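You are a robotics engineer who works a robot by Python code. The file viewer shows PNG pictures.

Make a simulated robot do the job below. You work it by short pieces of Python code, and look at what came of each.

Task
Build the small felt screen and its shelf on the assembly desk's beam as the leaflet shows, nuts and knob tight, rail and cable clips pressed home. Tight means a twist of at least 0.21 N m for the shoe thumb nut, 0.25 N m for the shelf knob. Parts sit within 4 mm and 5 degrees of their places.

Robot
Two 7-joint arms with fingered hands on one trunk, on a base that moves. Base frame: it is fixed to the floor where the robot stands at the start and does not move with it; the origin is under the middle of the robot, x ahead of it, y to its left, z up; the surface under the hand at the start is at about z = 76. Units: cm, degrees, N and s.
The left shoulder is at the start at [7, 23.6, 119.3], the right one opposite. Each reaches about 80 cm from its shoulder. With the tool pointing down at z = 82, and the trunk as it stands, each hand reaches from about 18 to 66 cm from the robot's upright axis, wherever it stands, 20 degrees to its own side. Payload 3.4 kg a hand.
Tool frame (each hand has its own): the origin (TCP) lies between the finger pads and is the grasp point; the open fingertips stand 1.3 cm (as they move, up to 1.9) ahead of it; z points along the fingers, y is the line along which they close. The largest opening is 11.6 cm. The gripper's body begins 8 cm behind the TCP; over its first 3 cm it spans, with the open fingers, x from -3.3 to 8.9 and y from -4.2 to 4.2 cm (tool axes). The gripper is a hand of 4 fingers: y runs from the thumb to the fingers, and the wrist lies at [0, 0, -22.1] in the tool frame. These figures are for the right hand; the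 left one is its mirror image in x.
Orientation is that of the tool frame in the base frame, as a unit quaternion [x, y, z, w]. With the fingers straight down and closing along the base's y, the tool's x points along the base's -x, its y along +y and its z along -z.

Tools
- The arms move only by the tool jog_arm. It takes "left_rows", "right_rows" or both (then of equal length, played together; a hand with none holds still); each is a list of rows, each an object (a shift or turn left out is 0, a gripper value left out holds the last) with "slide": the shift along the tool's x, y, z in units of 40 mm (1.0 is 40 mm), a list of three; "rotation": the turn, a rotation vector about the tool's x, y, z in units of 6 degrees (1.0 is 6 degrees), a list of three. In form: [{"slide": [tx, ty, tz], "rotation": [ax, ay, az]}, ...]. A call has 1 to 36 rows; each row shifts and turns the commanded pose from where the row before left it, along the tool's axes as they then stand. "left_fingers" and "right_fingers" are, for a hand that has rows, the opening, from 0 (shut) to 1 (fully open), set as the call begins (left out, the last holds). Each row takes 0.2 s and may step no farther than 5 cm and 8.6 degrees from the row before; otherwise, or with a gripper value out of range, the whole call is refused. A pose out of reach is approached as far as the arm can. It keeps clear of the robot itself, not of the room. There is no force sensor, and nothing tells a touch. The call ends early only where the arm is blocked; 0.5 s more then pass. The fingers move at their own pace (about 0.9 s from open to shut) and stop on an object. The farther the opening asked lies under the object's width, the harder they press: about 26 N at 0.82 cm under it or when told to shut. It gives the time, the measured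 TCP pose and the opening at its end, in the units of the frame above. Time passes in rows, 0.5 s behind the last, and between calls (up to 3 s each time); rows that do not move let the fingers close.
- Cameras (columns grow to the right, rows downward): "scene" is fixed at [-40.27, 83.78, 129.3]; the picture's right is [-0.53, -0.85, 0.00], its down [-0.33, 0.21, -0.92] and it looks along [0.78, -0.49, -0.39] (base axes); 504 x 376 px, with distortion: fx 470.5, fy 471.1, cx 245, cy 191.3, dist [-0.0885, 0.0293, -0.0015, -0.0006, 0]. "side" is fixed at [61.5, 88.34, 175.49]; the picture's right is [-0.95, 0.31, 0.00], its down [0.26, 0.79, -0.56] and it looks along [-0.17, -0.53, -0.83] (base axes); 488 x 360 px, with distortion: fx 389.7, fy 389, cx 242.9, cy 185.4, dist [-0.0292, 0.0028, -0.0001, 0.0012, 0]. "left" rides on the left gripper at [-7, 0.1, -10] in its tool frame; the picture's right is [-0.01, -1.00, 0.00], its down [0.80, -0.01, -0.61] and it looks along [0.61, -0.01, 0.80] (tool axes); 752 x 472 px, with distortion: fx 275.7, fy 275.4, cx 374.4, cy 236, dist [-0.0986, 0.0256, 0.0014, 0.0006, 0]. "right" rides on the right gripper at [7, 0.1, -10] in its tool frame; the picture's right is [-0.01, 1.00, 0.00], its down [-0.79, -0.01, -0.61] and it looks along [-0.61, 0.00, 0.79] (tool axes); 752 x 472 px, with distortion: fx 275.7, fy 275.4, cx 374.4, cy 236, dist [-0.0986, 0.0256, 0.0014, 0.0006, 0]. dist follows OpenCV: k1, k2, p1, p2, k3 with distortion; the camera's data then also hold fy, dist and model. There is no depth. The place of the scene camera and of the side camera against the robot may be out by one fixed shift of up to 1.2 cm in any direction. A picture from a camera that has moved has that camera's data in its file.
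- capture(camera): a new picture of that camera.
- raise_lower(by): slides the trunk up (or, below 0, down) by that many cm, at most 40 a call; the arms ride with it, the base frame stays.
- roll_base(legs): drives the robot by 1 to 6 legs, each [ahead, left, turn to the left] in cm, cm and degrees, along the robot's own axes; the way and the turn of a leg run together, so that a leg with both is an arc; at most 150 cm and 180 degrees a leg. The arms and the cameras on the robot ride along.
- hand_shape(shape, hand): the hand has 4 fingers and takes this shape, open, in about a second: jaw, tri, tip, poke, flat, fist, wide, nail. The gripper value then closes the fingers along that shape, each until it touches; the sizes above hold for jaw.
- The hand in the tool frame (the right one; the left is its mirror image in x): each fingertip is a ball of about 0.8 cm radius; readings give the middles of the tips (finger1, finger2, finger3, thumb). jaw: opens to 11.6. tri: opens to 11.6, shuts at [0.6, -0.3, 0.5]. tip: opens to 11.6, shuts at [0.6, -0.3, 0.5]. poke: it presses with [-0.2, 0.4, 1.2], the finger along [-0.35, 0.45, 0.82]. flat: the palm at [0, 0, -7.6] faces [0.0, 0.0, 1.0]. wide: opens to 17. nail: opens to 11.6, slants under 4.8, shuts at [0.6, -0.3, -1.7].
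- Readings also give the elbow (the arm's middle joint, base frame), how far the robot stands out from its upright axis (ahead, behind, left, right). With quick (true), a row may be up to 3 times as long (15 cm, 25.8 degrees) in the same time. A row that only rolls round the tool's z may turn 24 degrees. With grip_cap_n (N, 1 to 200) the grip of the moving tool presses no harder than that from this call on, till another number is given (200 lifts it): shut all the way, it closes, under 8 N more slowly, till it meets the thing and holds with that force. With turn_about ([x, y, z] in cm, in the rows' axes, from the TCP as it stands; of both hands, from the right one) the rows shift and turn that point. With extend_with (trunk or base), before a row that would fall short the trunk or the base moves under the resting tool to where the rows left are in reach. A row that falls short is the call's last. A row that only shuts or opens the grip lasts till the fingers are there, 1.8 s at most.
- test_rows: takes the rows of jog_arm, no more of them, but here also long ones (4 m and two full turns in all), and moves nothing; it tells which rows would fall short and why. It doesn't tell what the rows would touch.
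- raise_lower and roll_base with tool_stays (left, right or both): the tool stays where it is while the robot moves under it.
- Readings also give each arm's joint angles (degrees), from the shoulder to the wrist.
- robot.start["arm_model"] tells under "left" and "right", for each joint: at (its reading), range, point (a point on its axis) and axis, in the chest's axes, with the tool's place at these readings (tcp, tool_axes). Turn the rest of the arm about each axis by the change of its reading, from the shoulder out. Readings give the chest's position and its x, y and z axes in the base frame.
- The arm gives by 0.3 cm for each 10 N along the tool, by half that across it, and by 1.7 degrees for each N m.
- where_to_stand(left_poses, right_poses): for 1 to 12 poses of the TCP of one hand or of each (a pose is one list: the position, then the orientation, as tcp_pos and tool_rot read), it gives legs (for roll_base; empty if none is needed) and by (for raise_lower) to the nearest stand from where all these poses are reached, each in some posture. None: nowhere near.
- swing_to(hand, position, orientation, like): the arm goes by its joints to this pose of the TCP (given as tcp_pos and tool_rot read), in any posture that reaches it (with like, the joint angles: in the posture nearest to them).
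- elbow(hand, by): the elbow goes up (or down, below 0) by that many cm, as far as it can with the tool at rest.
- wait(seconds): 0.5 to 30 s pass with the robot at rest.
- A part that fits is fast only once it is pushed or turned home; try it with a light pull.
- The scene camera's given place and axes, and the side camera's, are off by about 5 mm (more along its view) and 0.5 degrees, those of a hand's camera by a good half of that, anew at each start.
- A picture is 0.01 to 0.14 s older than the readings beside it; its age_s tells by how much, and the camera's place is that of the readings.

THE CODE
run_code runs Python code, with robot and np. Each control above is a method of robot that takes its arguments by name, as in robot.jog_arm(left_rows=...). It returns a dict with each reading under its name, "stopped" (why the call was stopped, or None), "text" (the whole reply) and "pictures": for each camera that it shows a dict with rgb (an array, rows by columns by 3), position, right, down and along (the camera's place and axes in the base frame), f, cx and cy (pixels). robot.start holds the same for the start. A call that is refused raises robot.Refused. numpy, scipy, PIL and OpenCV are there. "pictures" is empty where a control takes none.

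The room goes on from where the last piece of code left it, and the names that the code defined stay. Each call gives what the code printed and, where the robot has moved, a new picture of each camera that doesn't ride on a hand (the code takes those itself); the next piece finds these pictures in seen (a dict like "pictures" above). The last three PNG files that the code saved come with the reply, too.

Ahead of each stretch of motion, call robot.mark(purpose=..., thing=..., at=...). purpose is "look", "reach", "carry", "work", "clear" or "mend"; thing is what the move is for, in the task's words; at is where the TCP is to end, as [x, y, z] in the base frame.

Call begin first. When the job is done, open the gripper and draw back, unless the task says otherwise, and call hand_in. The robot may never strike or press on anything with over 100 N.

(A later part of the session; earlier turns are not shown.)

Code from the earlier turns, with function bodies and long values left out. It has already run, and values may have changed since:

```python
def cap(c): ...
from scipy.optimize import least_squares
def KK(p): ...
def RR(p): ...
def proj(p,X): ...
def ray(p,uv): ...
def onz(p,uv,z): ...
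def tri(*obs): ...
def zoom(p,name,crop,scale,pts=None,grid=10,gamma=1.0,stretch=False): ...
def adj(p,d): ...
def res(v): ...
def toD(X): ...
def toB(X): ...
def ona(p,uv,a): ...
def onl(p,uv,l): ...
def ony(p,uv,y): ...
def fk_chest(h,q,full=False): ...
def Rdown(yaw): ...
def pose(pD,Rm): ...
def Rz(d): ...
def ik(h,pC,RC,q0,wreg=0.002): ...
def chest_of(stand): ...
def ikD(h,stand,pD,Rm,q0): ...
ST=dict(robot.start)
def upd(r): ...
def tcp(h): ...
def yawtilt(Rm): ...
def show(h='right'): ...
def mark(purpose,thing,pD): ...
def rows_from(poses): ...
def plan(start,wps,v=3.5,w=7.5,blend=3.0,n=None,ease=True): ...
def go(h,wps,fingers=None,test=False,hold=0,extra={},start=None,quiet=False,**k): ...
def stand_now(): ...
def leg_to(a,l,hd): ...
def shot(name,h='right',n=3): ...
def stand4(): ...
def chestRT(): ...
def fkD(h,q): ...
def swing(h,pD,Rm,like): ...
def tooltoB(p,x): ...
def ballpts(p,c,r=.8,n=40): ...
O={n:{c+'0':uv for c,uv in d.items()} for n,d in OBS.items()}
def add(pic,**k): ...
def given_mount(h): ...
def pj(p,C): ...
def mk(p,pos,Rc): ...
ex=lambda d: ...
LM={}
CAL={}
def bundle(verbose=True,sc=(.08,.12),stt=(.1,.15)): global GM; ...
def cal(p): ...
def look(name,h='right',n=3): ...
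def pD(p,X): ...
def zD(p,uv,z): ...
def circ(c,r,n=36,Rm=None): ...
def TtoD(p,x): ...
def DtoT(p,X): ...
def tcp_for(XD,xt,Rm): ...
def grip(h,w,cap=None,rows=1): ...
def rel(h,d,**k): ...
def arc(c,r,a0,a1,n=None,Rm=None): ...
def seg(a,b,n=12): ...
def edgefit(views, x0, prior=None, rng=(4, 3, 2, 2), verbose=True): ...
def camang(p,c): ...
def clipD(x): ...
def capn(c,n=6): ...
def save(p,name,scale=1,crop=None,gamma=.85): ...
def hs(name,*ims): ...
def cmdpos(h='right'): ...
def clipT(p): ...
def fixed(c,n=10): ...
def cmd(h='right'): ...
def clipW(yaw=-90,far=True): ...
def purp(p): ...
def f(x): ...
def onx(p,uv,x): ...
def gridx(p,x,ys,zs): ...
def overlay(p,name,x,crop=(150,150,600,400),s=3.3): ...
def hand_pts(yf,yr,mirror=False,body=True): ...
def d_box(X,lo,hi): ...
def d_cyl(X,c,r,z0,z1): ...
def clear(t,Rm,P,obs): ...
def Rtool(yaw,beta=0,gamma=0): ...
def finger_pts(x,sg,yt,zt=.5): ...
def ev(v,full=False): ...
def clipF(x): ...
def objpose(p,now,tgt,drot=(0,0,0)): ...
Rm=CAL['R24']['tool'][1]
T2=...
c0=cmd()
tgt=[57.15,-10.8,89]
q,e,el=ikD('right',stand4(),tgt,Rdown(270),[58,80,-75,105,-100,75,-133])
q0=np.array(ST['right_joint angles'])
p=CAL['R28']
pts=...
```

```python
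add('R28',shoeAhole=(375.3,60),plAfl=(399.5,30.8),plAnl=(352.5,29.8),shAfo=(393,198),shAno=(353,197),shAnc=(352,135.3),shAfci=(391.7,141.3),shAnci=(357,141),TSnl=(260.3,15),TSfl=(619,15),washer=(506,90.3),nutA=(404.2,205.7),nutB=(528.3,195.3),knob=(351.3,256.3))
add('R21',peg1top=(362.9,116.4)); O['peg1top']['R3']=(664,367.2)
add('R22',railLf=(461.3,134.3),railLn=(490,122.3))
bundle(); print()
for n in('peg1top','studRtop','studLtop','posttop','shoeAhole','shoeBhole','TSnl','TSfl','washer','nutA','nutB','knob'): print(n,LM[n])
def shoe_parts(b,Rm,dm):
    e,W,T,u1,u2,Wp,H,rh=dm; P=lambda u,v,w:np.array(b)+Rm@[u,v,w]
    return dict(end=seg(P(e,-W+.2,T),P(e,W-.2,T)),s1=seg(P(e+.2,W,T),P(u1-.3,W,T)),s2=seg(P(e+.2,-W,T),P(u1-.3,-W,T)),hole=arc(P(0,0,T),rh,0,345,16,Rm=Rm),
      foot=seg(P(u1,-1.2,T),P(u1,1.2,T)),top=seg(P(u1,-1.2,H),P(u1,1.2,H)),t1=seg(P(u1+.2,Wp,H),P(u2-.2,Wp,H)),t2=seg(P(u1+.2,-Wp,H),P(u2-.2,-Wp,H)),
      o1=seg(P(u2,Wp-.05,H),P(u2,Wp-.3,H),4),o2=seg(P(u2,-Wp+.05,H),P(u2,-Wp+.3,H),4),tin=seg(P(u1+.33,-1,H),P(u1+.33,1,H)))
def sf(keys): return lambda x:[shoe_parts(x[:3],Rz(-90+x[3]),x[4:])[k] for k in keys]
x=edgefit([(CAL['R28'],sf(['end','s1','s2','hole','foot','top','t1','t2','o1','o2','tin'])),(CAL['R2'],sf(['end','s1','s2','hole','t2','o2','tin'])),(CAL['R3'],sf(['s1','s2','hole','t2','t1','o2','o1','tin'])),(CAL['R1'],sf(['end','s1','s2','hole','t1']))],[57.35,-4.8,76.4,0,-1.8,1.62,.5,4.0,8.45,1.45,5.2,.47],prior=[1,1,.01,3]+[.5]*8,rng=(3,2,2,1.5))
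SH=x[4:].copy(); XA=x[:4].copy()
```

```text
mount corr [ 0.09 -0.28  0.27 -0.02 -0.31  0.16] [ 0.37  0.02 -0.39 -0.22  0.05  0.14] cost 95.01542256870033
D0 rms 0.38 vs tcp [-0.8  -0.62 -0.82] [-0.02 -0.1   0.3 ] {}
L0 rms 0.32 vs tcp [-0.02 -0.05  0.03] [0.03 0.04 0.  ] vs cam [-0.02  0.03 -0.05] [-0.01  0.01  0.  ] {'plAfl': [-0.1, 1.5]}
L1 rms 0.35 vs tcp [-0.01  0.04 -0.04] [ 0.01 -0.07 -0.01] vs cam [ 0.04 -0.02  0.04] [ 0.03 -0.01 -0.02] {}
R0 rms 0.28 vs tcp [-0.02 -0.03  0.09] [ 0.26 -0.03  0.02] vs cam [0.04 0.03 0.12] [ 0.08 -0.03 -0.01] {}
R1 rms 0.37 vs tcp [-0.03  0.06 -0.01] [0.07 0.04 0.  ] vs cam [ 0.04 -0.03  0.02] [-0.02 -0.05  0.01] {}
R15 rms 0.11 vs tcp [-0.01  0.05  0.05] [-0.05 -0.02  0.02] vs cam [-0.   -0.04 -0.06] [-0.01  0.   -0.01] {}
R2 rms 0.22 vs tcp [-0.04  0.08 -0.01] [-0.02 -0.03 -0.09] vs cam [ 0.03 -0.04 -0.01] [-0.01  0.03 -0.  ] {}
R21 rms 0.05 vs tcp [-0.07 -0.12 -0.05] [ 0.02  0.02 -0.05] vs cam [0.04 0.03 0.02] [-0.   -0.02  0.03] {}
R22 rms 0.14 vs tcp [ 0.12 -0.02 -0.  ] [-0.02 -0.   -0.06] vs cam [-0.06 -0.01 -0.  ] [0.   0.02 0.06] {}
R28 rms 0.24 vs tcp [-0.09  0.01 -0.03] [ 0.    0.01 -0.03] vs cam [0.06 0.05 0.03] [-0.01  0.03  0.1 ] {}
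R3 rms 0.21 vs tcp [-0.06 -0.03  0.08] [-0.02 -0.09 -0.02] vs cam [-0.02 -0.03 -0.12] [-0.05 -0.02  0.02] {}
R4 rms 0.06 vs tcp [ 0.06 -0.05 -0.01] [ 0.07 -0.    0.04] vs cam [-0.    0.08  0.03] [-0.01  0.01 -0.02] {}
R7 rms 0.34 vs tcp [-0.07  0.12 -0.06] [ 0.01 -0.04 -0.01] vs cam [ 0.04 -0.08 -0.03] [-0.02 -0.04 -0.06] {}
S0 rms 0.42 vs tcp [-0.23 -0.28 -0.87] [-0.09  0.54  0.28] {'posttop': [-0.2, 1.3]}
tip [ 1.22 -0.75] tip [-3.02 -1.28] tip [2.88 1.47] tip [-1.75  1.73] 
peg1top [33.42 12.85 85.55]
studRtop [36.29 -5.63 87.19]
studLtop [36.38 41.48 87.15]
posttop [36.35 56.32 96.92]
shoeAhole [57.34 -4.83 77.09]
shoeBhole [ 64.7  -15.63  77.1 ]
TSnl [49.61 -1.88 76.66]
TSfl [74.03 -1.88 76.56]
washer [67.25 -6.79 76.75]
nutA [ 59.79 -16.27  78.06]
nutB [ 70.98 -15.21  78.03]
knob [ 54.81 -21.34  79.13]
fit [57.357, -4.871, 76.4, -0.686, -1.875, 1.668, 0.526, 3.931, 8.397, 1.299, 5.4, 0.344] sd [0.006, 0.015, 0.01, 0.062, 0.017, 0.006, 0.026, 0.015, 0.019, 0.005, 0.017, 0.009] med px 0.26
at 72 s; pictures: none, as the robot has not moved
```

```python
for n in('shoeAhole','plAfl','plAnl','shAfo','shAno','shAnc','shAfci','shAnci'): print(n,LM[n],Rz(-90-.7).T@(LM[n]-LM['shoeAhole']))
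p=CAL['R28']; RA=Rdown(270-.7)
g=LM['shoeAhole']+Rz(-90.7)@[6.17,0,0]; g[2]=80.95; print(g)
go('right',[(g+[0,0,3],RA),(g,RA)],start=p['tool'],v=2.2,blend=1,hold=1)
p=look('R29',n=4); print(p['tool'][0]-g)
pts=pD(p,[LM[n] for n in('shoeAhole','plAfl','plAnl','shAfo','shAno','shAnc','shAfci','shAnci')])
zoom(p,'a.png',(270,0,480,320),4.5,gamma=.6,pts=pts,grid=20)
print([DtoT(p,LM[n]) for n in('shAfo','shAno','shAnc')])
```

```text
shoeAhole [57.34 -4.83 77.09] [0. 0. 0.]
plAfl [59.   -3.06 76.91] [-1.78  1.64 -0.18]
plAnl [55.78 -2.97 76.86] [-1.84 -1.58 -0.22]
shAfo [ 58.51 -13.31  81.76] [8.47 1.28 4.67]
shAno [ 55.65 -13.23  81.83] [ 8.43 -1.58  4.75]
shAnc [55.76 -8.77 81.77] [ 3.97 -1.52  4.68]
shAfci [58.32 -9.16 81.82] [4.32 1.04 4.73]
shAnci [56.08 -9.13 81.82] [ 4.31 -1.2   4.73]
[ 57.26 -11.    80.95]
right t 73.4 pD [ 57.26 -11.02  80.96] rpy [  0.16  -0.01 -90.42] w 4.41 q [50.5, 80.9, -76.1, 101.1, -101.5, 66.5, -132.1] elbow [ 36.03 -29.42 115.68] chest z 119.73
[-0.04 -0.09 -0.08]
[array([-2.22,  1.31, -0.88]), array([-2.17, -1.55, -0.96]), array([ 2.29, -1.47, -0.91])]
at 73 s; pictures: scene, side, a.png
```

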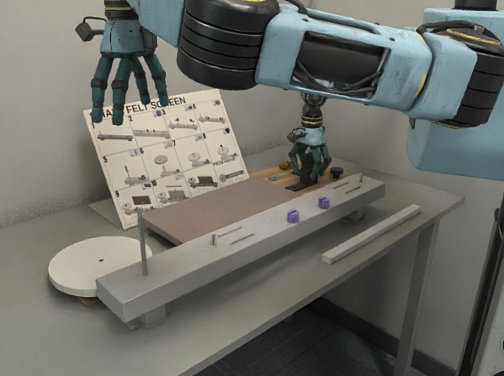

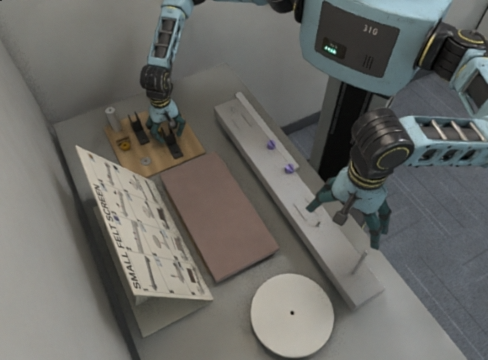

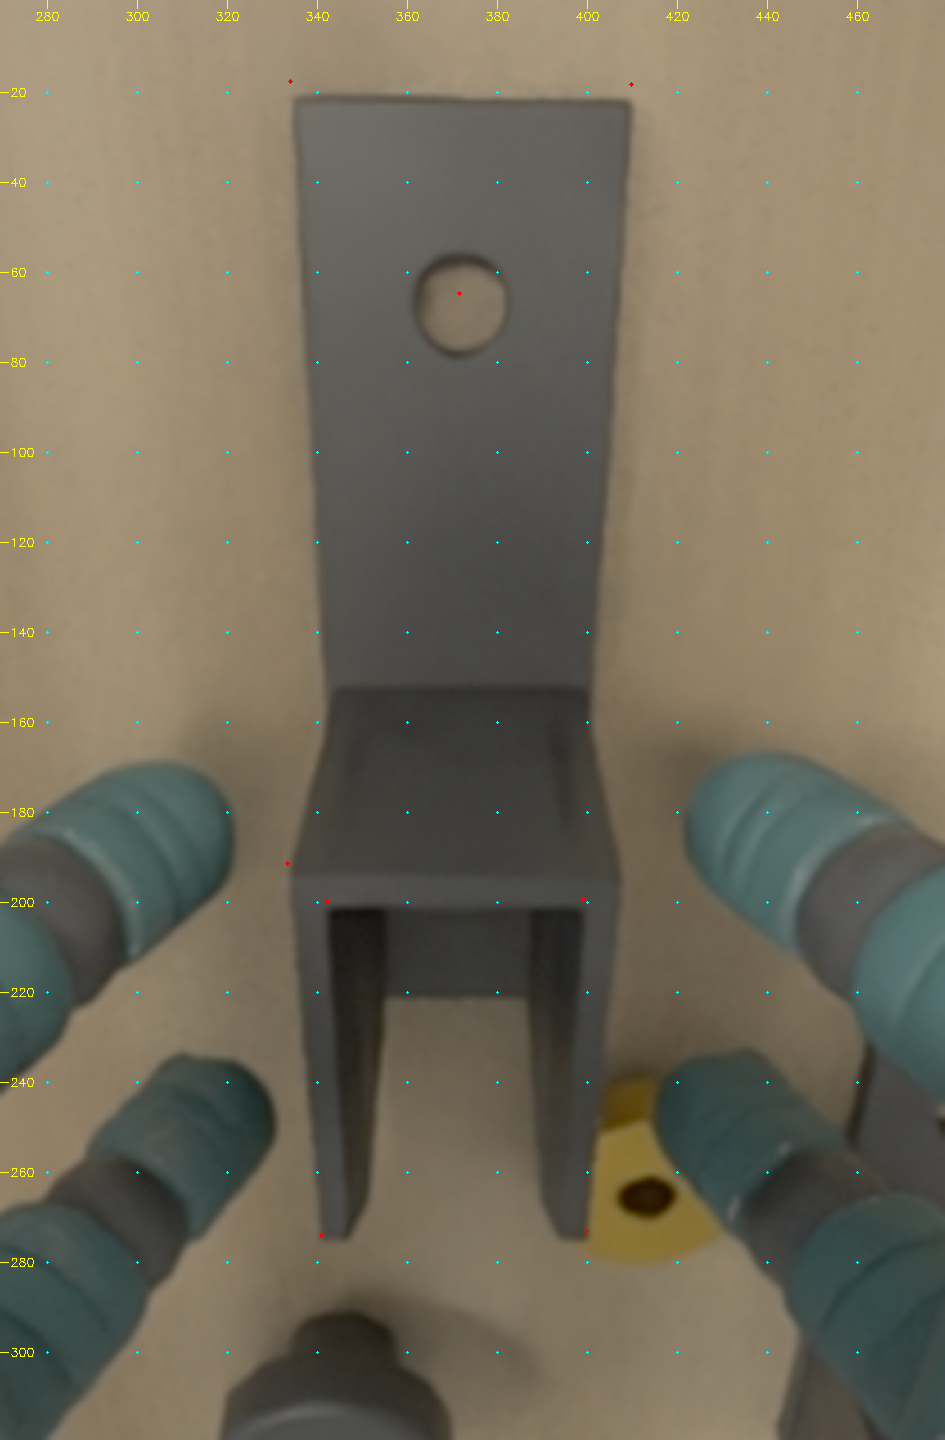

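```python
grip('right',1.8,cap=18,rows=2)
p30=look('R30',n=4)
hT=DtoT(p,LM['shoeAhole']-[0,0.1,.55]); print(hT)
RL=Rdown(270); g=tcp_for([36.38,41.48,88.4],hT,RL); print(g)
mark('carry','shoe',g-[0,0,3.6])
t0,Rm=tcp('right')
wps=[(t0+[0,0,9],RA),(np.array([50,12,96.]),RL),(g+[1,-2,2],RL),(g,RL)]
go('right',wps,test=True,blend=5)
print(robot.test_rows(right_rows=rows_from([tcp('right')]+wps+[(g-[0,0,3.7],RL)]))['text'])
```

```text
t 74.5 width 2.66 [[1.91, 1.94, 0.44], [-1.88, 2.03, 0.38], [-1.88, -1.86, 0.34], [1.76, -1.92, 0.42]]
[6.17 0.06 4.32]
[36.32 35.31 92.72]
every row is in reach
right fingertips at the last pose, as now bent (base frame): [[30.8, 44.0, 92.4], [31.5, 40.2, 92.4], [27.7, 39.5, 92.4], [27.0, 43.1, 92.4]]
every row is in reach
right fingertips at the last pose, as now bent (base frame): [[30.8, 44.0, 88.7], [31.5, 40.2, 88.7], [27.7, 39.5, 88.7], [27.0, 43.2, 88.7]]
at 75 s; pictures: scene, side
```

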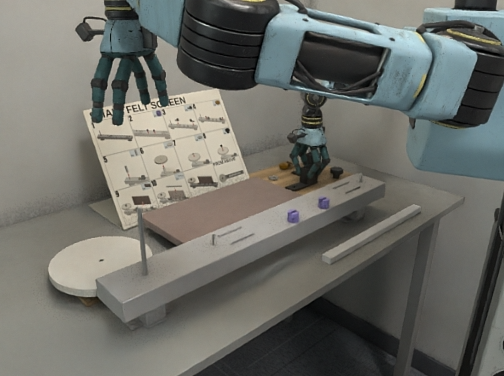

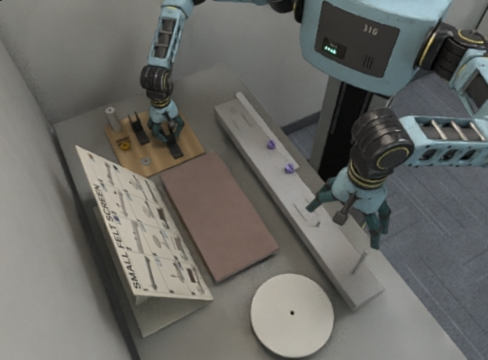

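```python
go('right',wps,blend=5,hold=1)
p=look('R31',n=8); print(p['tool'][0]-g,ST['right_fingertips'])
pts=pD(p,np.vstack([circ(LM['studLtop'],.35,8)]))
hs('a.png',zoom(p30,None,(300,0,440,300),4.5,gamma=.6,grid=20),zoom(p,None,(300,0,440,300),4.5,gamma=.6,grid=20))
zoom(p,'b.png',(345,40,400,95),18,gamma=.7,pts=pts,grid=5)
```

```text
right t 79.8 pD [36.76 35.42 92.83] rpy [  0.13  -0.34 -90.26] w 2.72 q [71.8, 0.8, -79.6, 83.8, -109.6, 97.9, -74.0] elbow [ 41.57   5.5  111.98] chest z 120.08
[0.33 0.07 0.01] [[1.91, 1.94, 0.44], [-1.93, 1.84, 0.35], [-1.84, -1.94, 0.42], [1.76, -1.92, 0.42]]
at 80 s; pictures: scene, side, a.png, b.png
```

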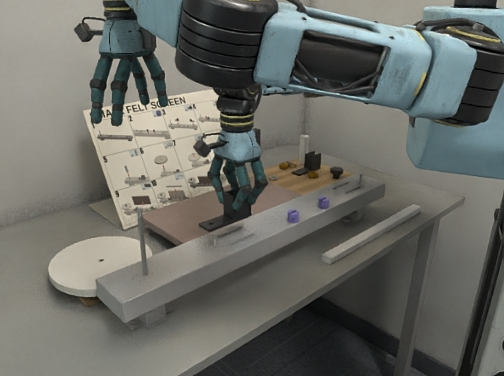

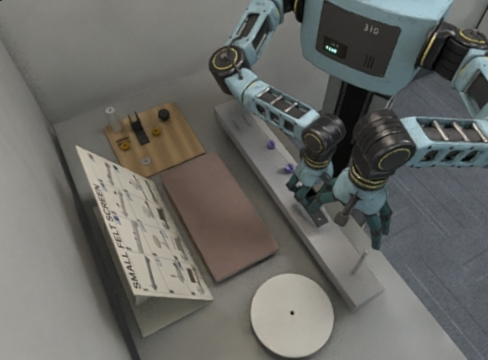

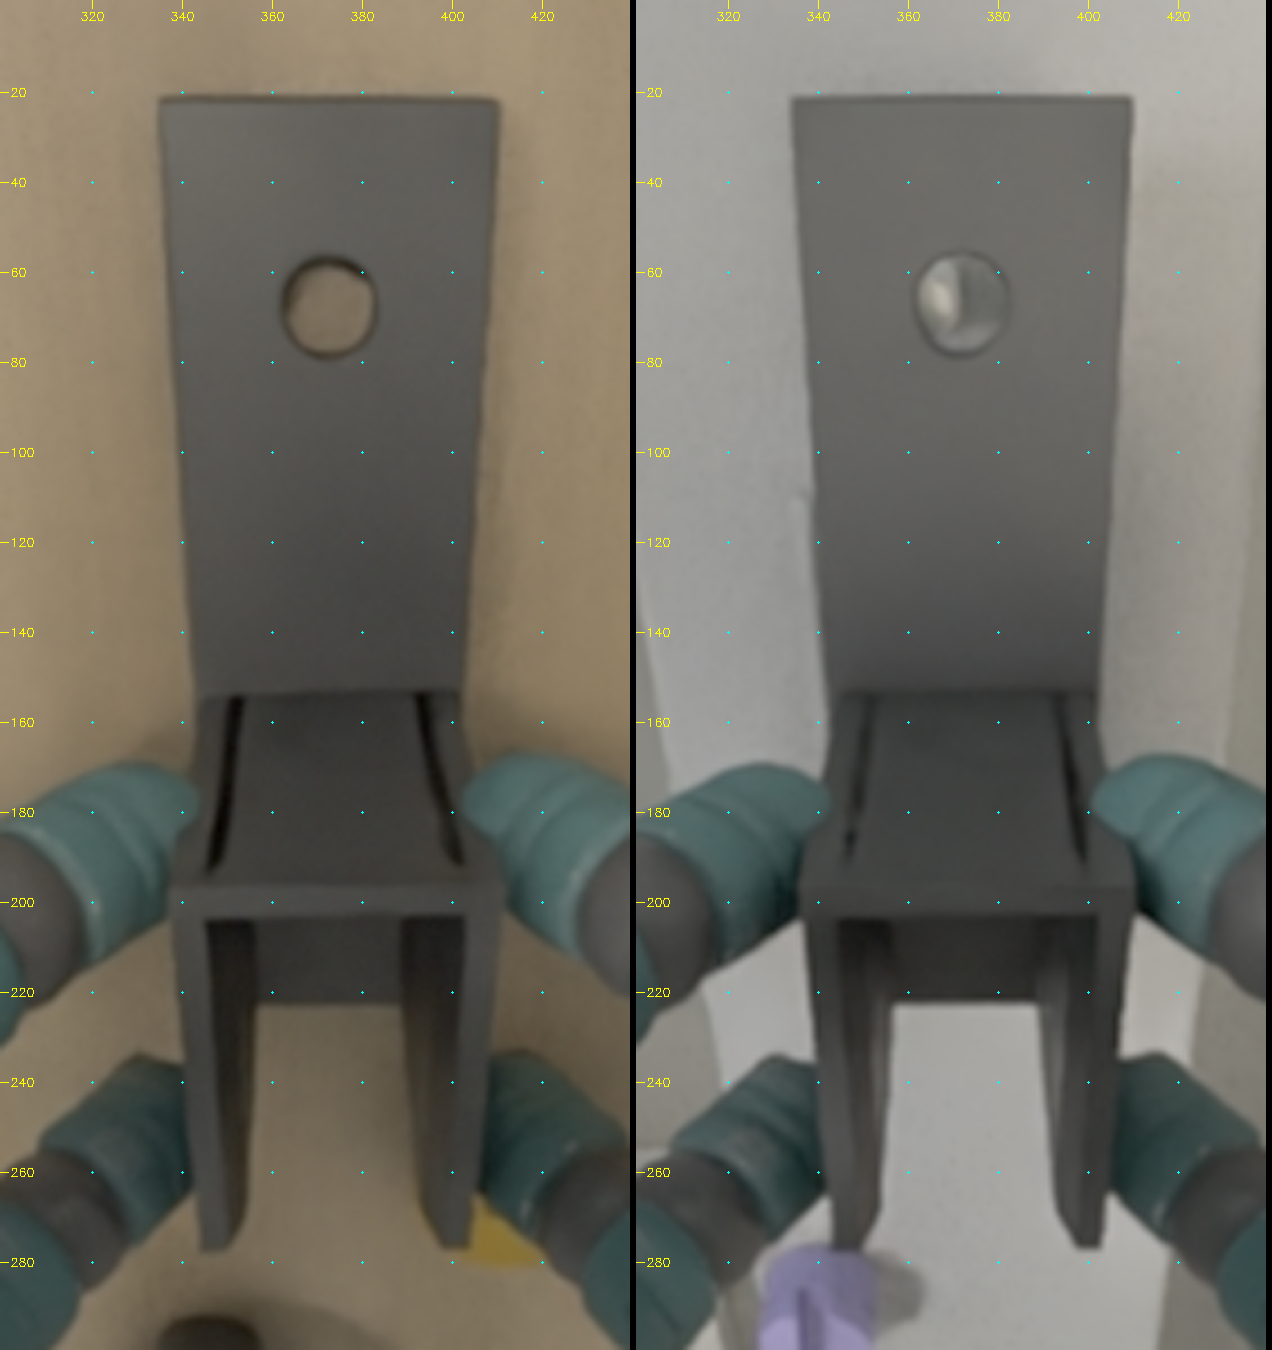

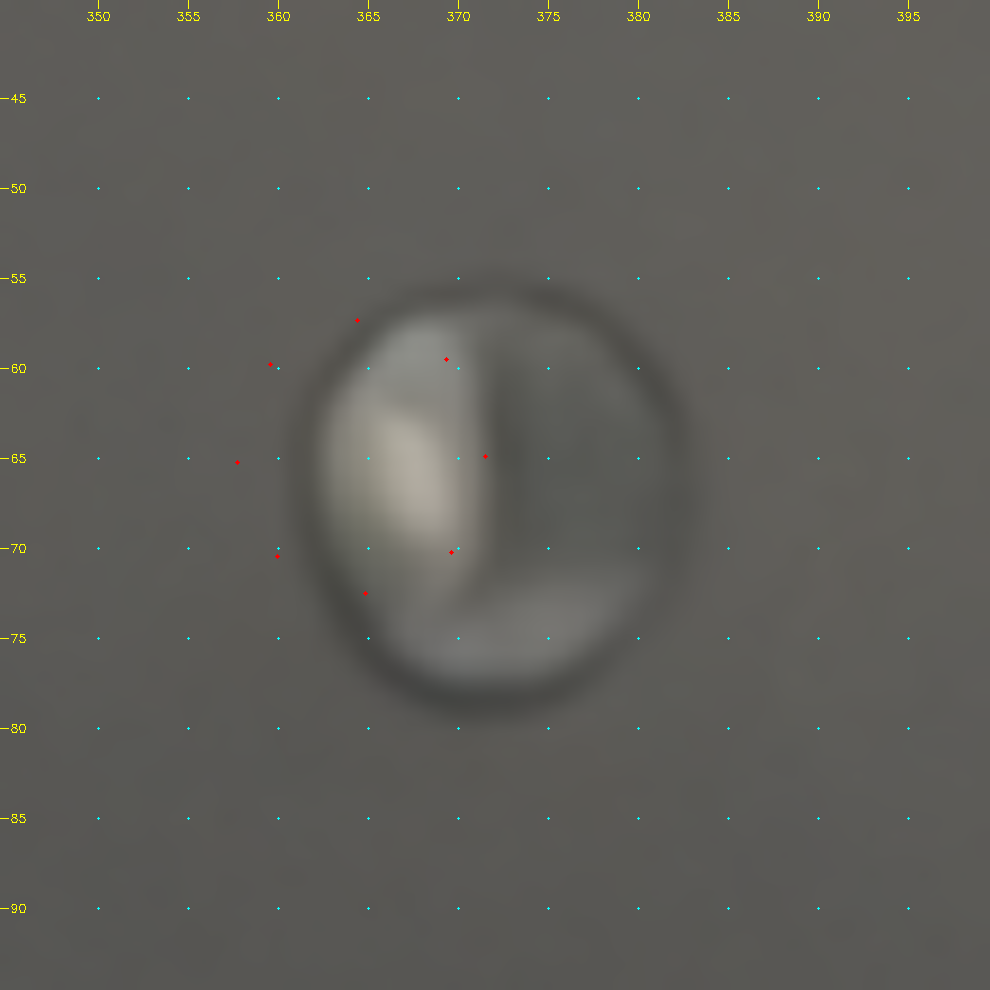

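```python
def onzT(p,uv,z):
    t,Rm=p['tool']; o=DtoT(p,toD(p['position'])); d=Rm.T@ray(p,uv); return o+d*(z-o[2])/d[2]
hT=onzT(p,(371.8,67),3.8)+[0,0,.52]; hD=TtoD(p,hT)[0]; st=zD(p,(364.7,65.3),87.15); print(hT,hD,st)
w=objpose(p,hD,st+[0,0,.35],(0,0,.5)); w=(w[0],Rdown(270.3)); w=(tcp_for(st+[0,0,.35],hT,w[1]),w[1])
go('right',[w],start=p['tool'],n=4,hold=1)
p=look('R32',n=8); print(p['tool'][0]-w[0],TtoD(p,hT))
hs('b.png',zoom(p,None,(345,40,400,95),14,gamma=.7,pts=pD(p,circ(LM['studLtop'],.35,8)),grid=5),zoom(p,None,(280,0,470,300),3,gamma=.8,grid=20))
```

```text
[6.17 0.06 4.32] [36.76 41.53 88.38] [36.39 41.47 87.15]
right t 80.9 pD [36.32 35.36 91.95] rpy [  0.02   0.16 -89.53] w 2.72 q [71.0, 1.3, -80.4, 84.6, -110.3, 96.7, -74.4] elbow [ 41.81   5.2  111.57] chest z 120.08
[-0.07  0.12  0.13] [[36.31 41.59 87.64]]
at 81 s; pictures: scene, side, b.png
```

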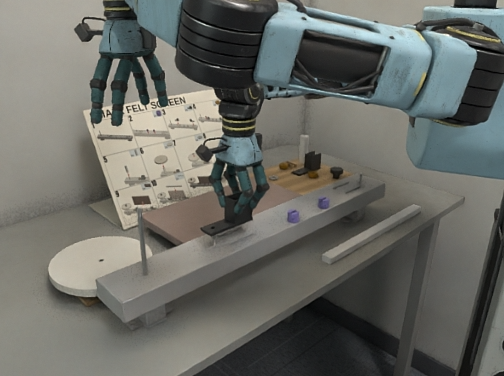

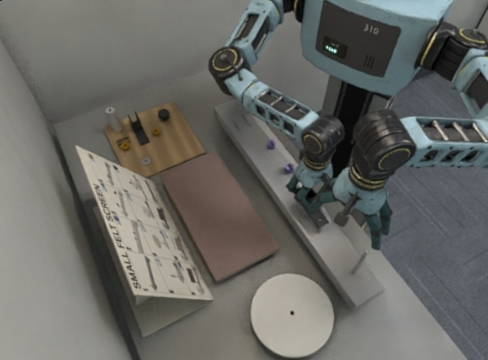

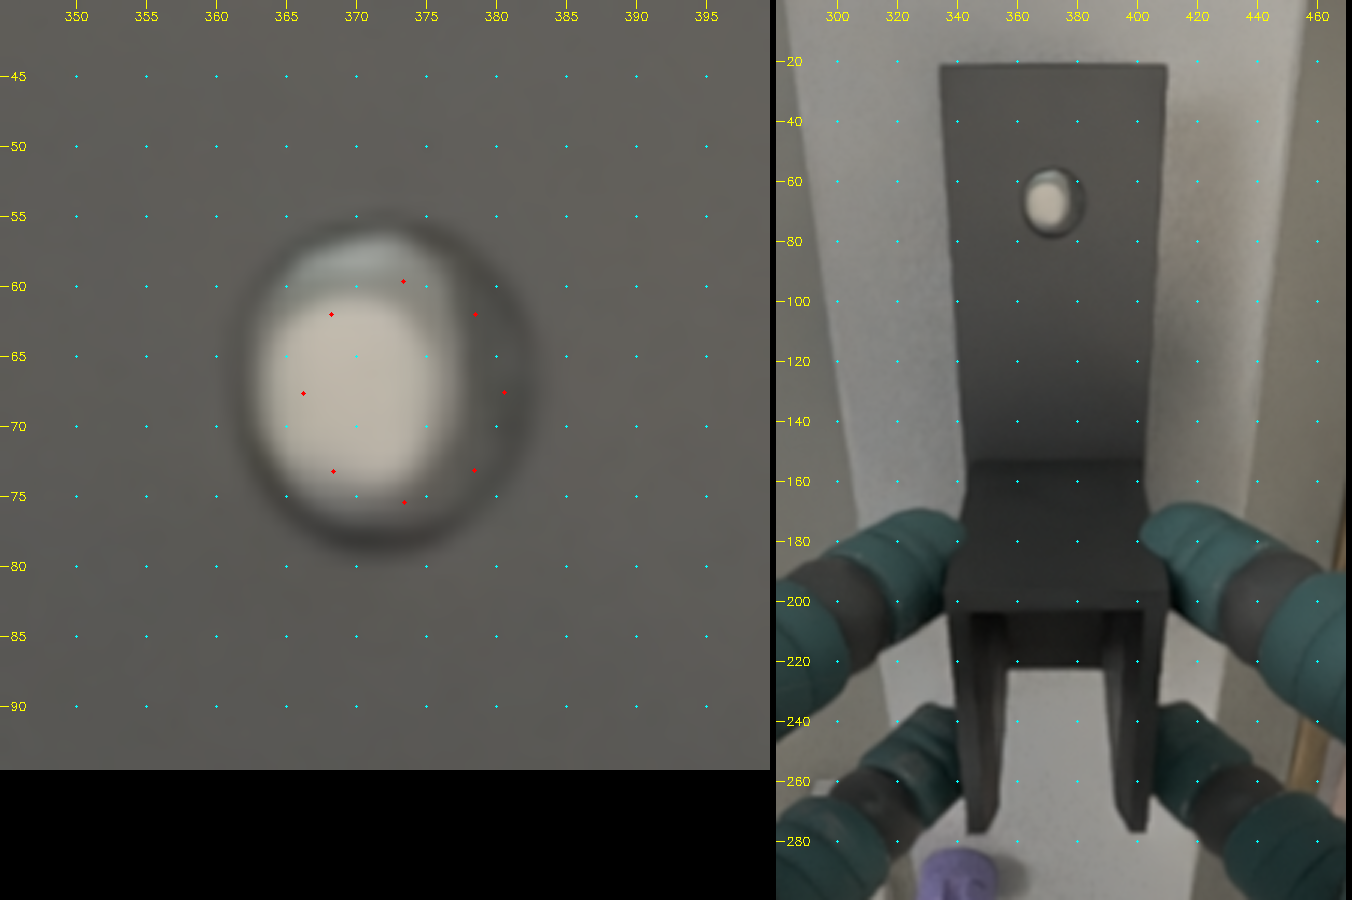

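```python
st=zD(p,(369.6,67.5),87.15); hD=TtoD(p,hT)[0]; d=st-hD; print(d)
t0,Rm=tcp('right')
go('right',[(t0+[d[0],d[1],-.25],None),(t0+[d[0],d[1],-2.2],None)],v=.8,blend=.2,hold=1); print(cmd())
p=look('R33',n=8); print(TtoD(p,hT))
hs('b.png',zoom(p,None,(345,40,400,95),10,gamma=.7,grid=5),zoom(p,None,(290,0,460,240),5,gamma=.8,grid=20))
```

```text
[-0.11 -0.1  -0.49]
right t 82.3 pD [36.28 35.3  89.72] rpy [  0.02   0.16 -89.53] w 2.72 q [69.3, 1.4, -82.3, 83.8, -111.7, 94.3, -74.7] elbow [ 41.99   5.04 110.48] chest z 120.08
[36.23 35.22 89.71]
[[36.26 41.48 85.44]]
at 82 s; pictures: scene, side, b.png
```

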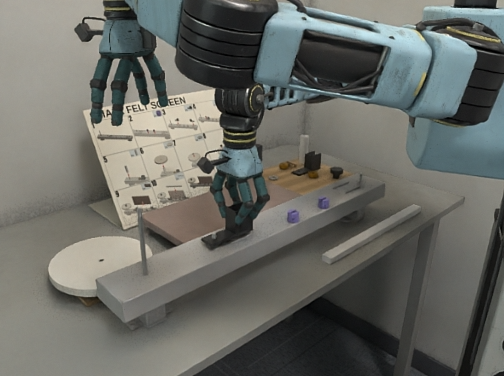

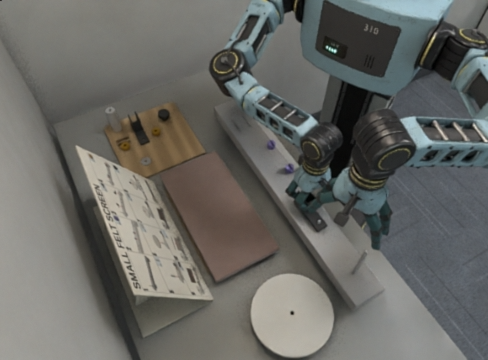

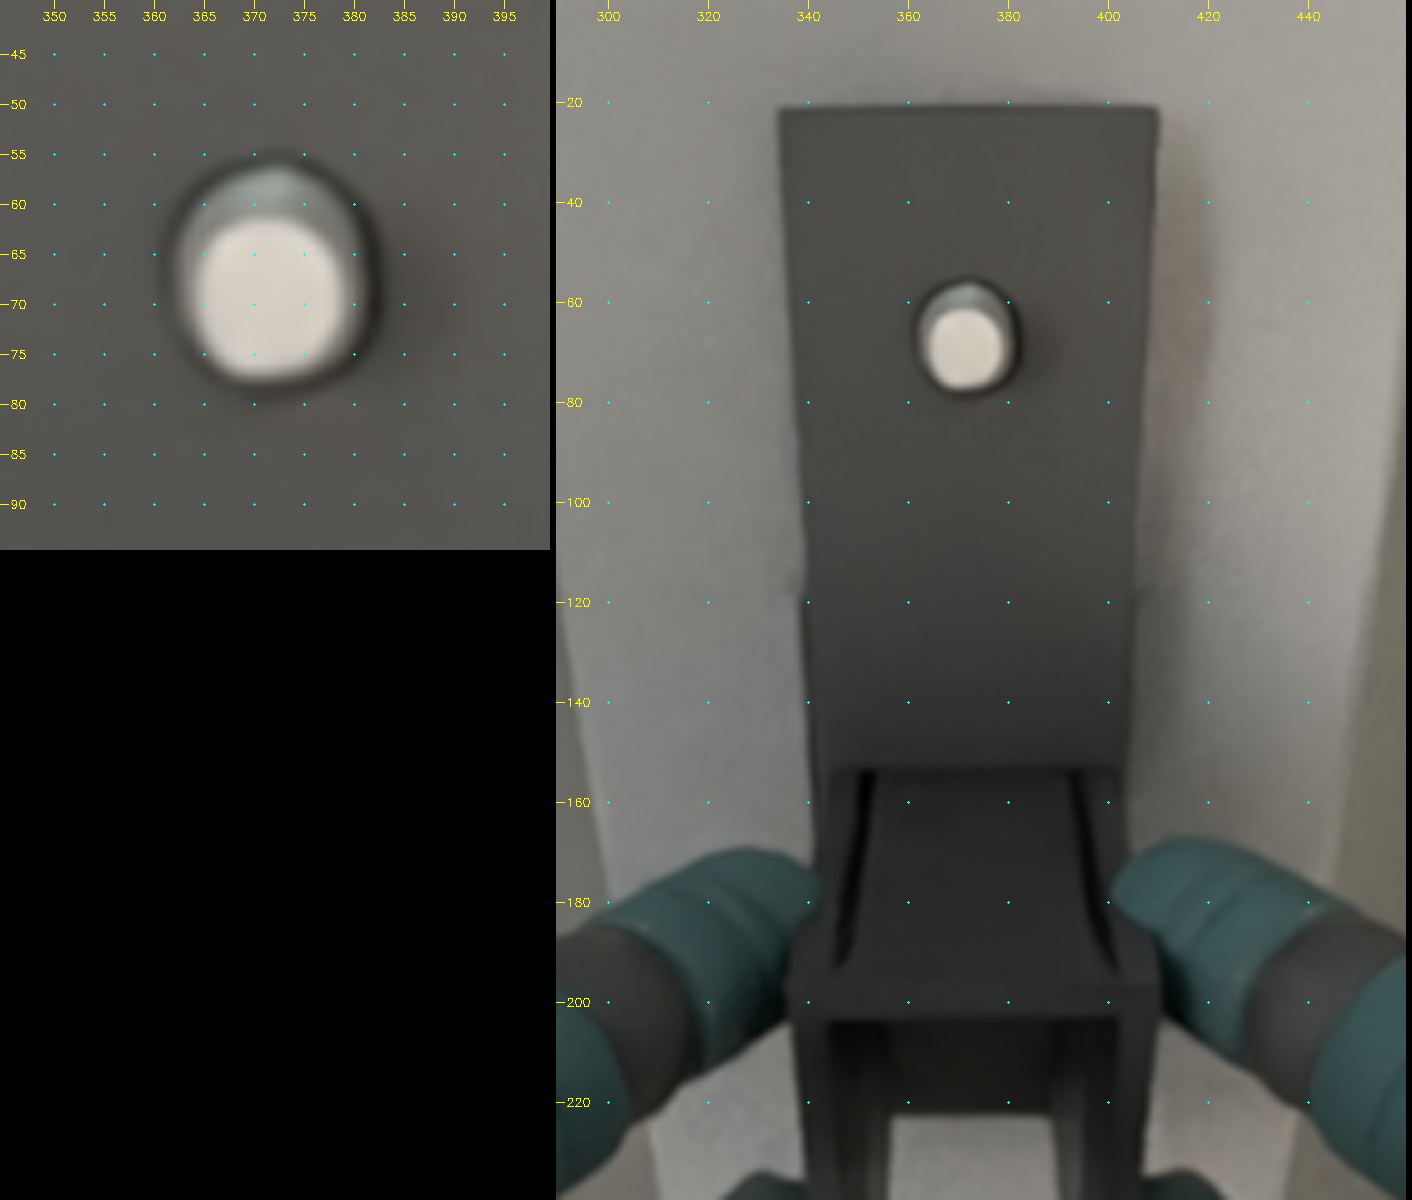

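```python
rel('right',[0,0,-.9],n=3,hold=1); print(cmd(),ST['right_fingertips'])
p=look('R34',n=8); print(TtoD(p,hT))
Sx=fixed('scene')
hs('b.png',zoom(p,None,(290,0,460,240),4,gamma=.8,grid=20),zoom(Sx,None,(195,205,265,255),13,gamma=.7))
```

```text
right t 83.3 pD [36.17 35.32 89.04] rpy [  0.19   0.31 -89.53] w 2.73 q [68.7, 1.4, -83.0, 83.6, -112.3, 93.4, -74.7] elbow [ 41.66   4.78 110.49] chest z 120.09
[36.25 35.21 88.81] [[1.91, 1.94, 0.44], [-1.93, 1.84, 0.35], [-1.82, -1.9, 0.41], [1.76, -1.92, 0.42]]
[[36.15 41.48 84.76]]
at 83 s; pictures: scene, side, b.png
```

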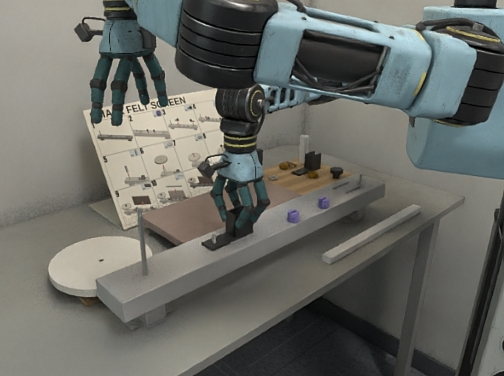

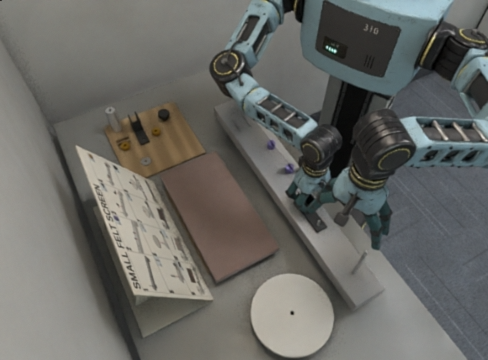

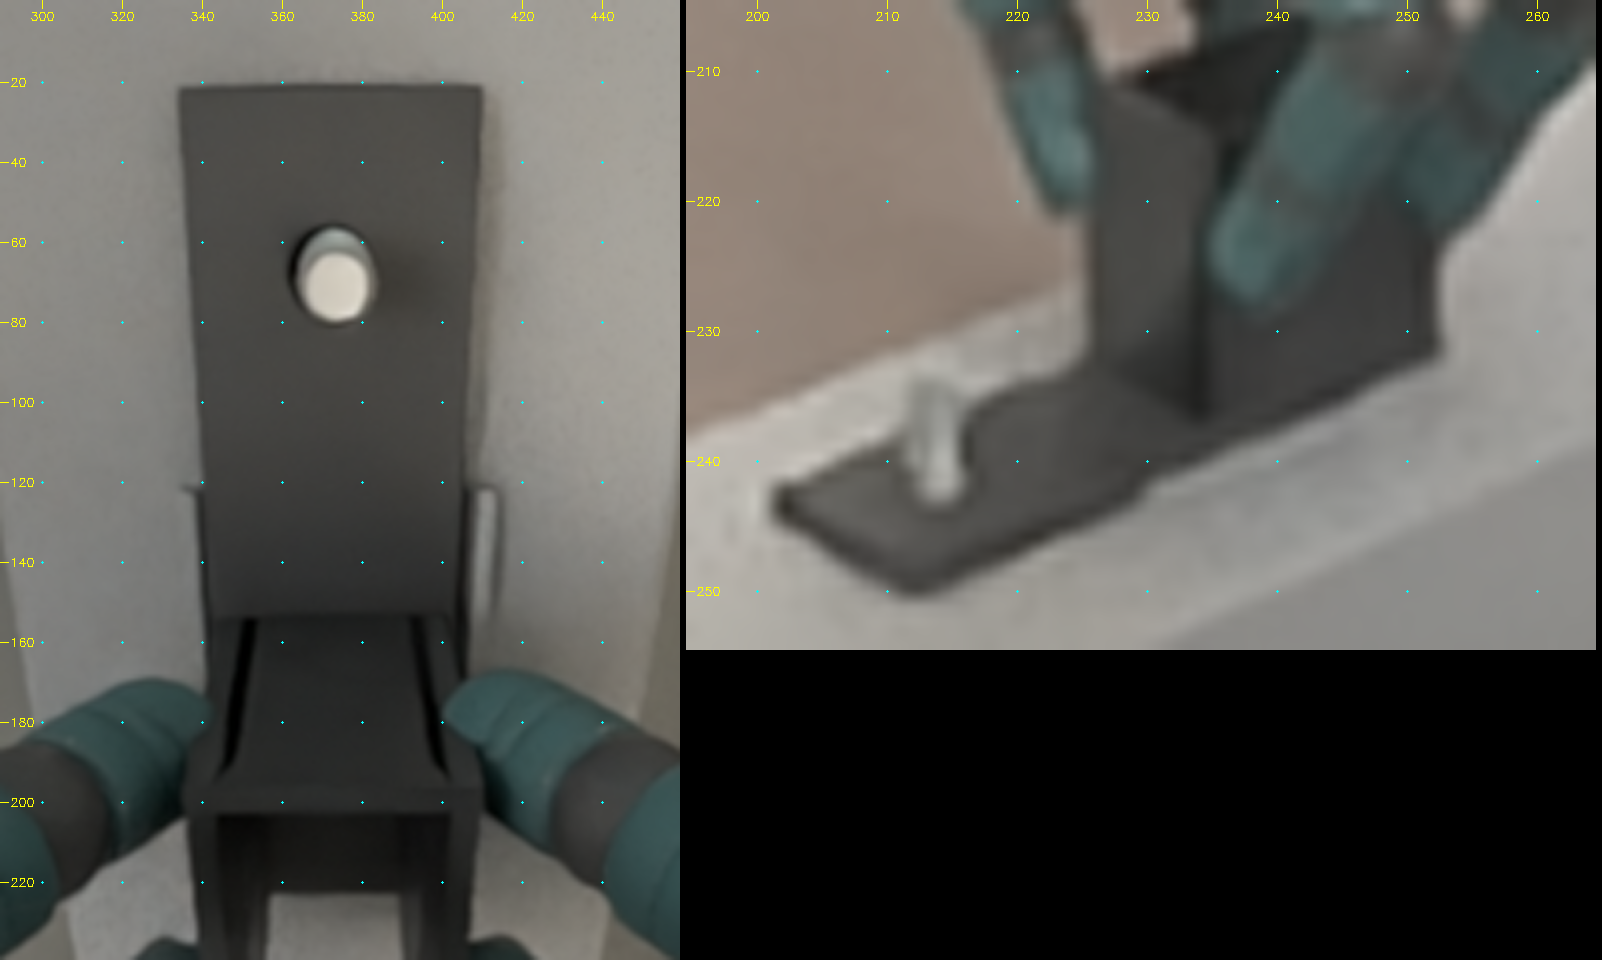

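```python
mark('clear','shoe',[36.5,34.5,94.5])
c0=cmd(); Rm=Rdown(270.4)
go('right',[(c0+[0,0,.2],Rm),(c0+[0,0,4.5],Rm)],start=(c0,Rm),fingers=4.3/11.6,extra={'grip_cap_n':200},n=6,blend=.1)
p=look('R35',n=4); a=zoom(p,None,(290,20,460,240),4,gamma=.7,grid=20)
RA=Rdown(270-1.3); g=LM['shoeBhole']+Rz(-91.3)@[3.05,0,0]; g[2]=80.95
mark('reach','shoe',g)
t0,_=tcp('right')
wps=[(t0+[4,-5,1.5],Rm),(g+[-2,3,11],RA),(g+[0,0,7.5],RA)]
go('right',wps+[(g,RA)],test=True,blend=4)
go('right',wps,blend=4,hold=1)
p=look('R36',n=6)
pts=pD(p,[LM[n] for n in('shoeBhole','plBfl','plBnl','shBfc','shBnc','nutA','nutB','washer','sleevetop')]);print(pts)
hs('a.png',a,zoom(p,None,(320,40,540,290),4.2,gamma=.6,grid=10,pts=pts))
```

```text
right t 84.9 pD [36.32 35.22 93.13] rpy [  0.1    0.23 -89.53] w 4.39 q [72.5, 1.5, -79.9, 85.6, -108.7, 97.6, -73.6] elbow [ 42.13   5.31 112.42] chest z 120.08
every row is in reach
right fingertips at the last pose, as now bent (base frame): [[69.4, -3.7, 80.7], [70.2, -7.4, 80.7], [64.4, -8.4, 80.7], [63.7, -4.8, 80.7]]
right t 89.6 pD [ 64.39 -18.93  88.36] rpy [  0.16  -0.01 -91.  ] w 4.39 q [57.3, 82.3, -68.6, 83.7, -93.0, 78.4, -152.4] elbow [ 36.13 -29.21 116.76] chest z 119.43
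[[376.5  100.72]
 [398.95  72.06]
 [352.83  71.98]
 [400.27 178.08]
 [356.26 177.22]
 [308.76 115.49]
 [466.27  95.67]
 [416.75 -59.11]
 [471.76 267.51]]
at 90 s; pictures: scene, side, a.png
```

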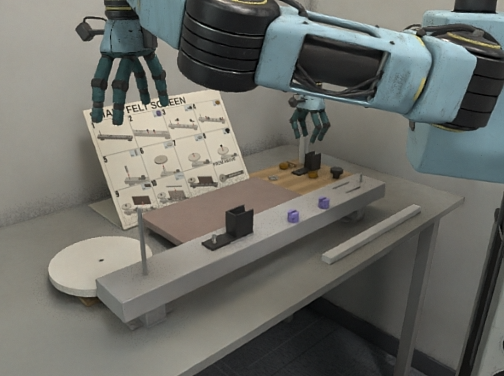

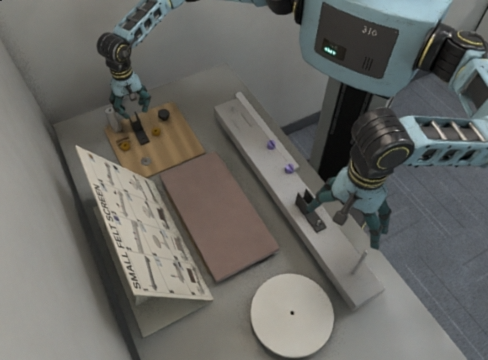

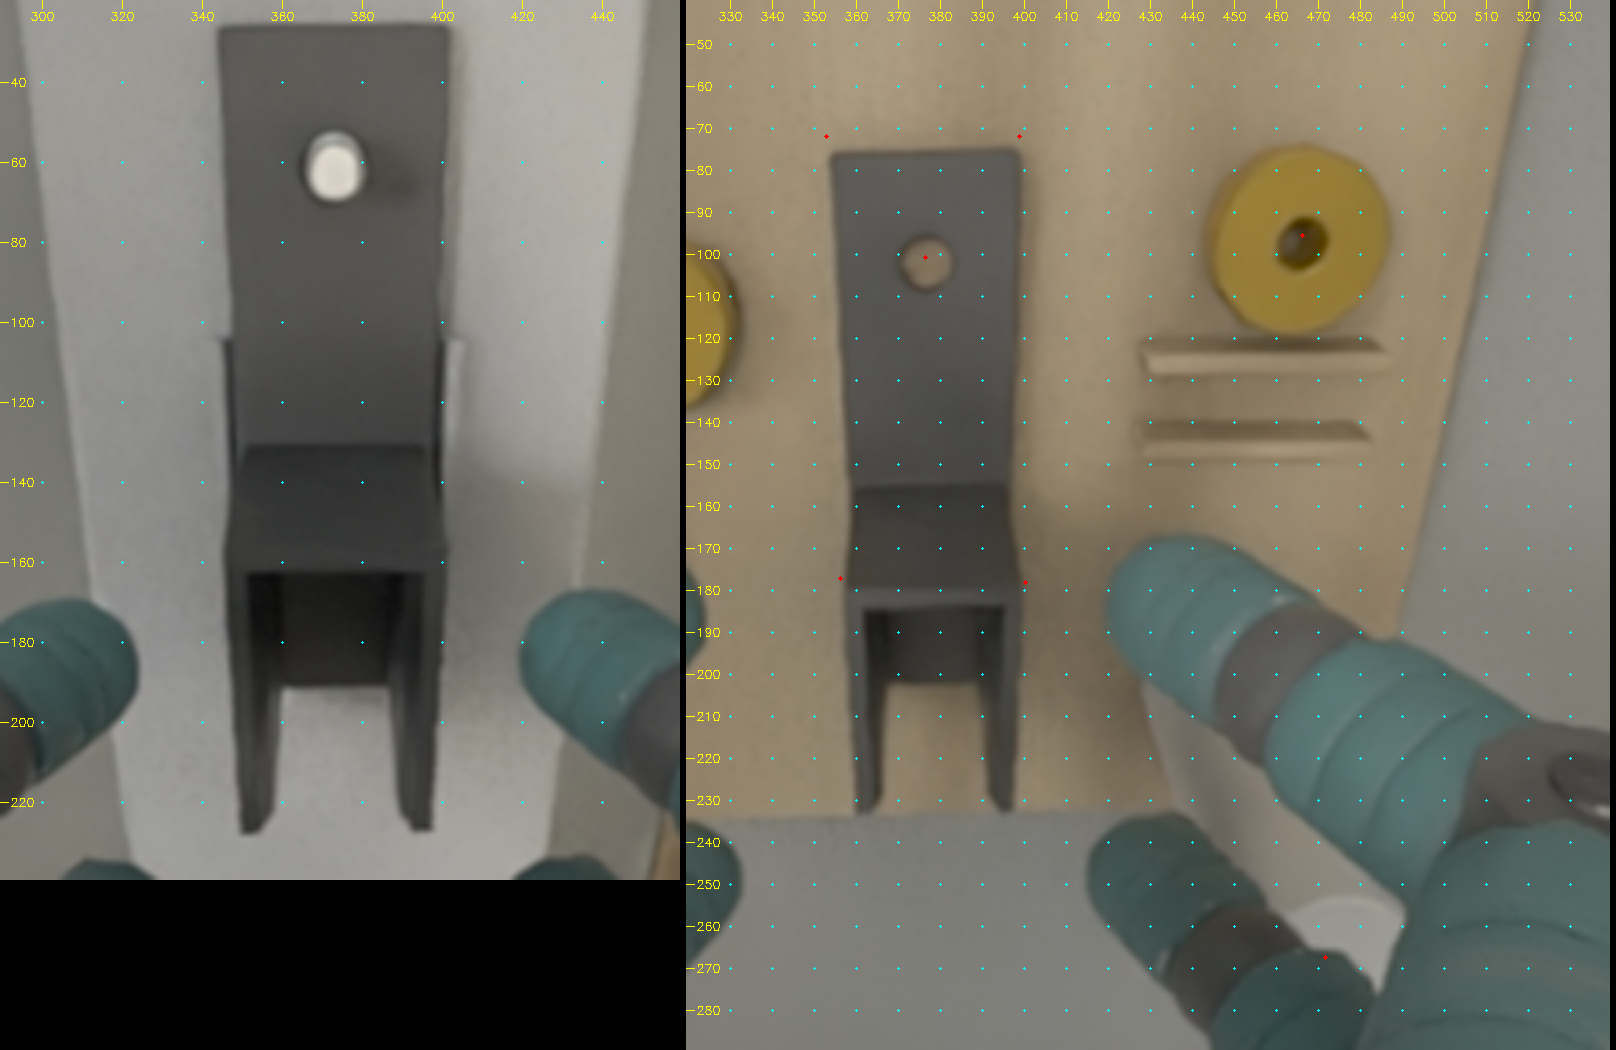

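```python
SP=dict(hole=(0,0,.55),eL=(-1.8,-1.6,.55),eR=(-1.8,1.6,.55),iL=(4.32,-1.12,5.3),iR=(4.32,1.12,5.3),oL=(8.45,-1.42,5.3),oR=(8.45,1.42,5.3),floor=(8.45,0,.55),foot=(3.95,0,.55))
def shoefit(p,obs,x0,prior):
    x0=np.array(x0,float); P=np.array([SP[k] for k in obs]); U=np.array(list(obs.values()),float)
    f=lambda x:np.r_[((pD(p,x[:3]+P@(Rz(x[3])@ex([x[4],x[5],0])).T)-U)/.5).ravel(),(x-x0)/prior]
    s=least_squares(f,x0); print('shoe',s.x,'res',np.round(s.fun[:-6].reshape(-1,2)*.5,1).tolist()); return s.x
xa=shoefit(CAL['R29'],dict(hole=(371.8,67.3),eL=(335,21),eR=(410,21.7),iL=(342.3,201.3),iR=(399.3,201.3),oL=(340.7,275),oR=(400,275),floor=(371,221),foot=(372,152.3)),[57.3,-4.9,76.5,-91,0,0],np.array([1,1,1,5,.1,.1]))
xs=shoefit(p,dict(hole=(376.7,102),eL=(354,75.7),eR=(399,74.7),iL=(361.7,184.2),iR=(395.3,183.5),oL=(360,233.3),oR=(397.5,233),floor=(378.3,202.3),foot=(377.7,155)),[64.7,-15.7,76.5,-91,0,0],np.array([1,1,.05,5,.1,.1]))
xl=shoefit(CAL['R35'],dict(eL=(344,26),eR=(402,25.3),iL=(351,162.7),iR=(395.7,162.3),oL=(349.7,228),oR=(397.7,227.3),floor=(373,191),foot=(373,130.7)),[36.3,41.5,84.75,-90,0,0],np.array([1,1,1,5,2,2]))
RA=Rdown(xs[3]); g=xs[:3]+Rz(xs[3])@[3.05,0,4.45]; print(g)
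go('right',[(g+[0,0,4],RA),(g,RA)],start=p['tool'],v=2.2,blend=1,hold=1)
p=look('R37',n=3); print(p['tool'][0]-g,ST['right_fingertips'])
grip('right',1.8,cap=18,rows=2)
p38=look('R38',n=4)
hs('a.png',zoom(p,None,(290,60,460,340),4,gamma=.6,grid=20),zoom(p38,None,(290,60,460,340),4,gamma=.6,grid=20))
```

```text
shoe [ 57.35  -4.95  76.48 -91.83   0.03  -0.09] res [[0.2, 0.3], [-0.4, -0.1], [0.2, 0.2], [0.4, 0.2], [-0.2, 0.6], [0.7, 0.1], [-0.4, 0.4], [-0.1, -0.4], [-0.6, -1.8]]
shoe [ 64.72 -15.74  76.56 -90.61   0.01  -0.06] res [[0.1, 0.3], [-0.3, 0.4], [0.4, 0.5], [0.2, 0.2], [-0.3, 0.3], [0.4, 0.0], [0.0, -0.3], [-0.2, -0.6], [-0.2, -1.3]]
shoe [ 36.31  41.35  84.81 -90.23  -0.13  -0.43] res [[-0.4, -0.2], [0.0, 0.4], [0.7, -0.2], [-0.5, 0.0], [0.3, 0.1], [-0.5, 0.5], [0.2, 0.3], [0.1, -0.9]]
[ 64.69 -18.79  81.01]
right t 92.3 pD [ 64.99 -18.44  81.14] rpy [  0.16  -0.01 -91.  ] w 4.39 q [51.6, 75.4, -71.3, 75.5, -94.4, 69.5, -154.1] elbow [ 37.7  -27.77 114.11] chest z 119.43
[0.14 0.3  0.11] [[1.95, 2.88, 0.37], [-1.83, 3.03, 0.44], [-1.89, -2.96, 0.38], [1.73, -2.94, 0.41]]
t 94.6 width 2.19 [[1.87, 0.53, -0.07], [-1.88, 1.98, 0.37], [-1.88, -2.04, 0.44], [1.81, -1.04, 0.06]]
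at 95 s; pictures: scene, side, a.png
```

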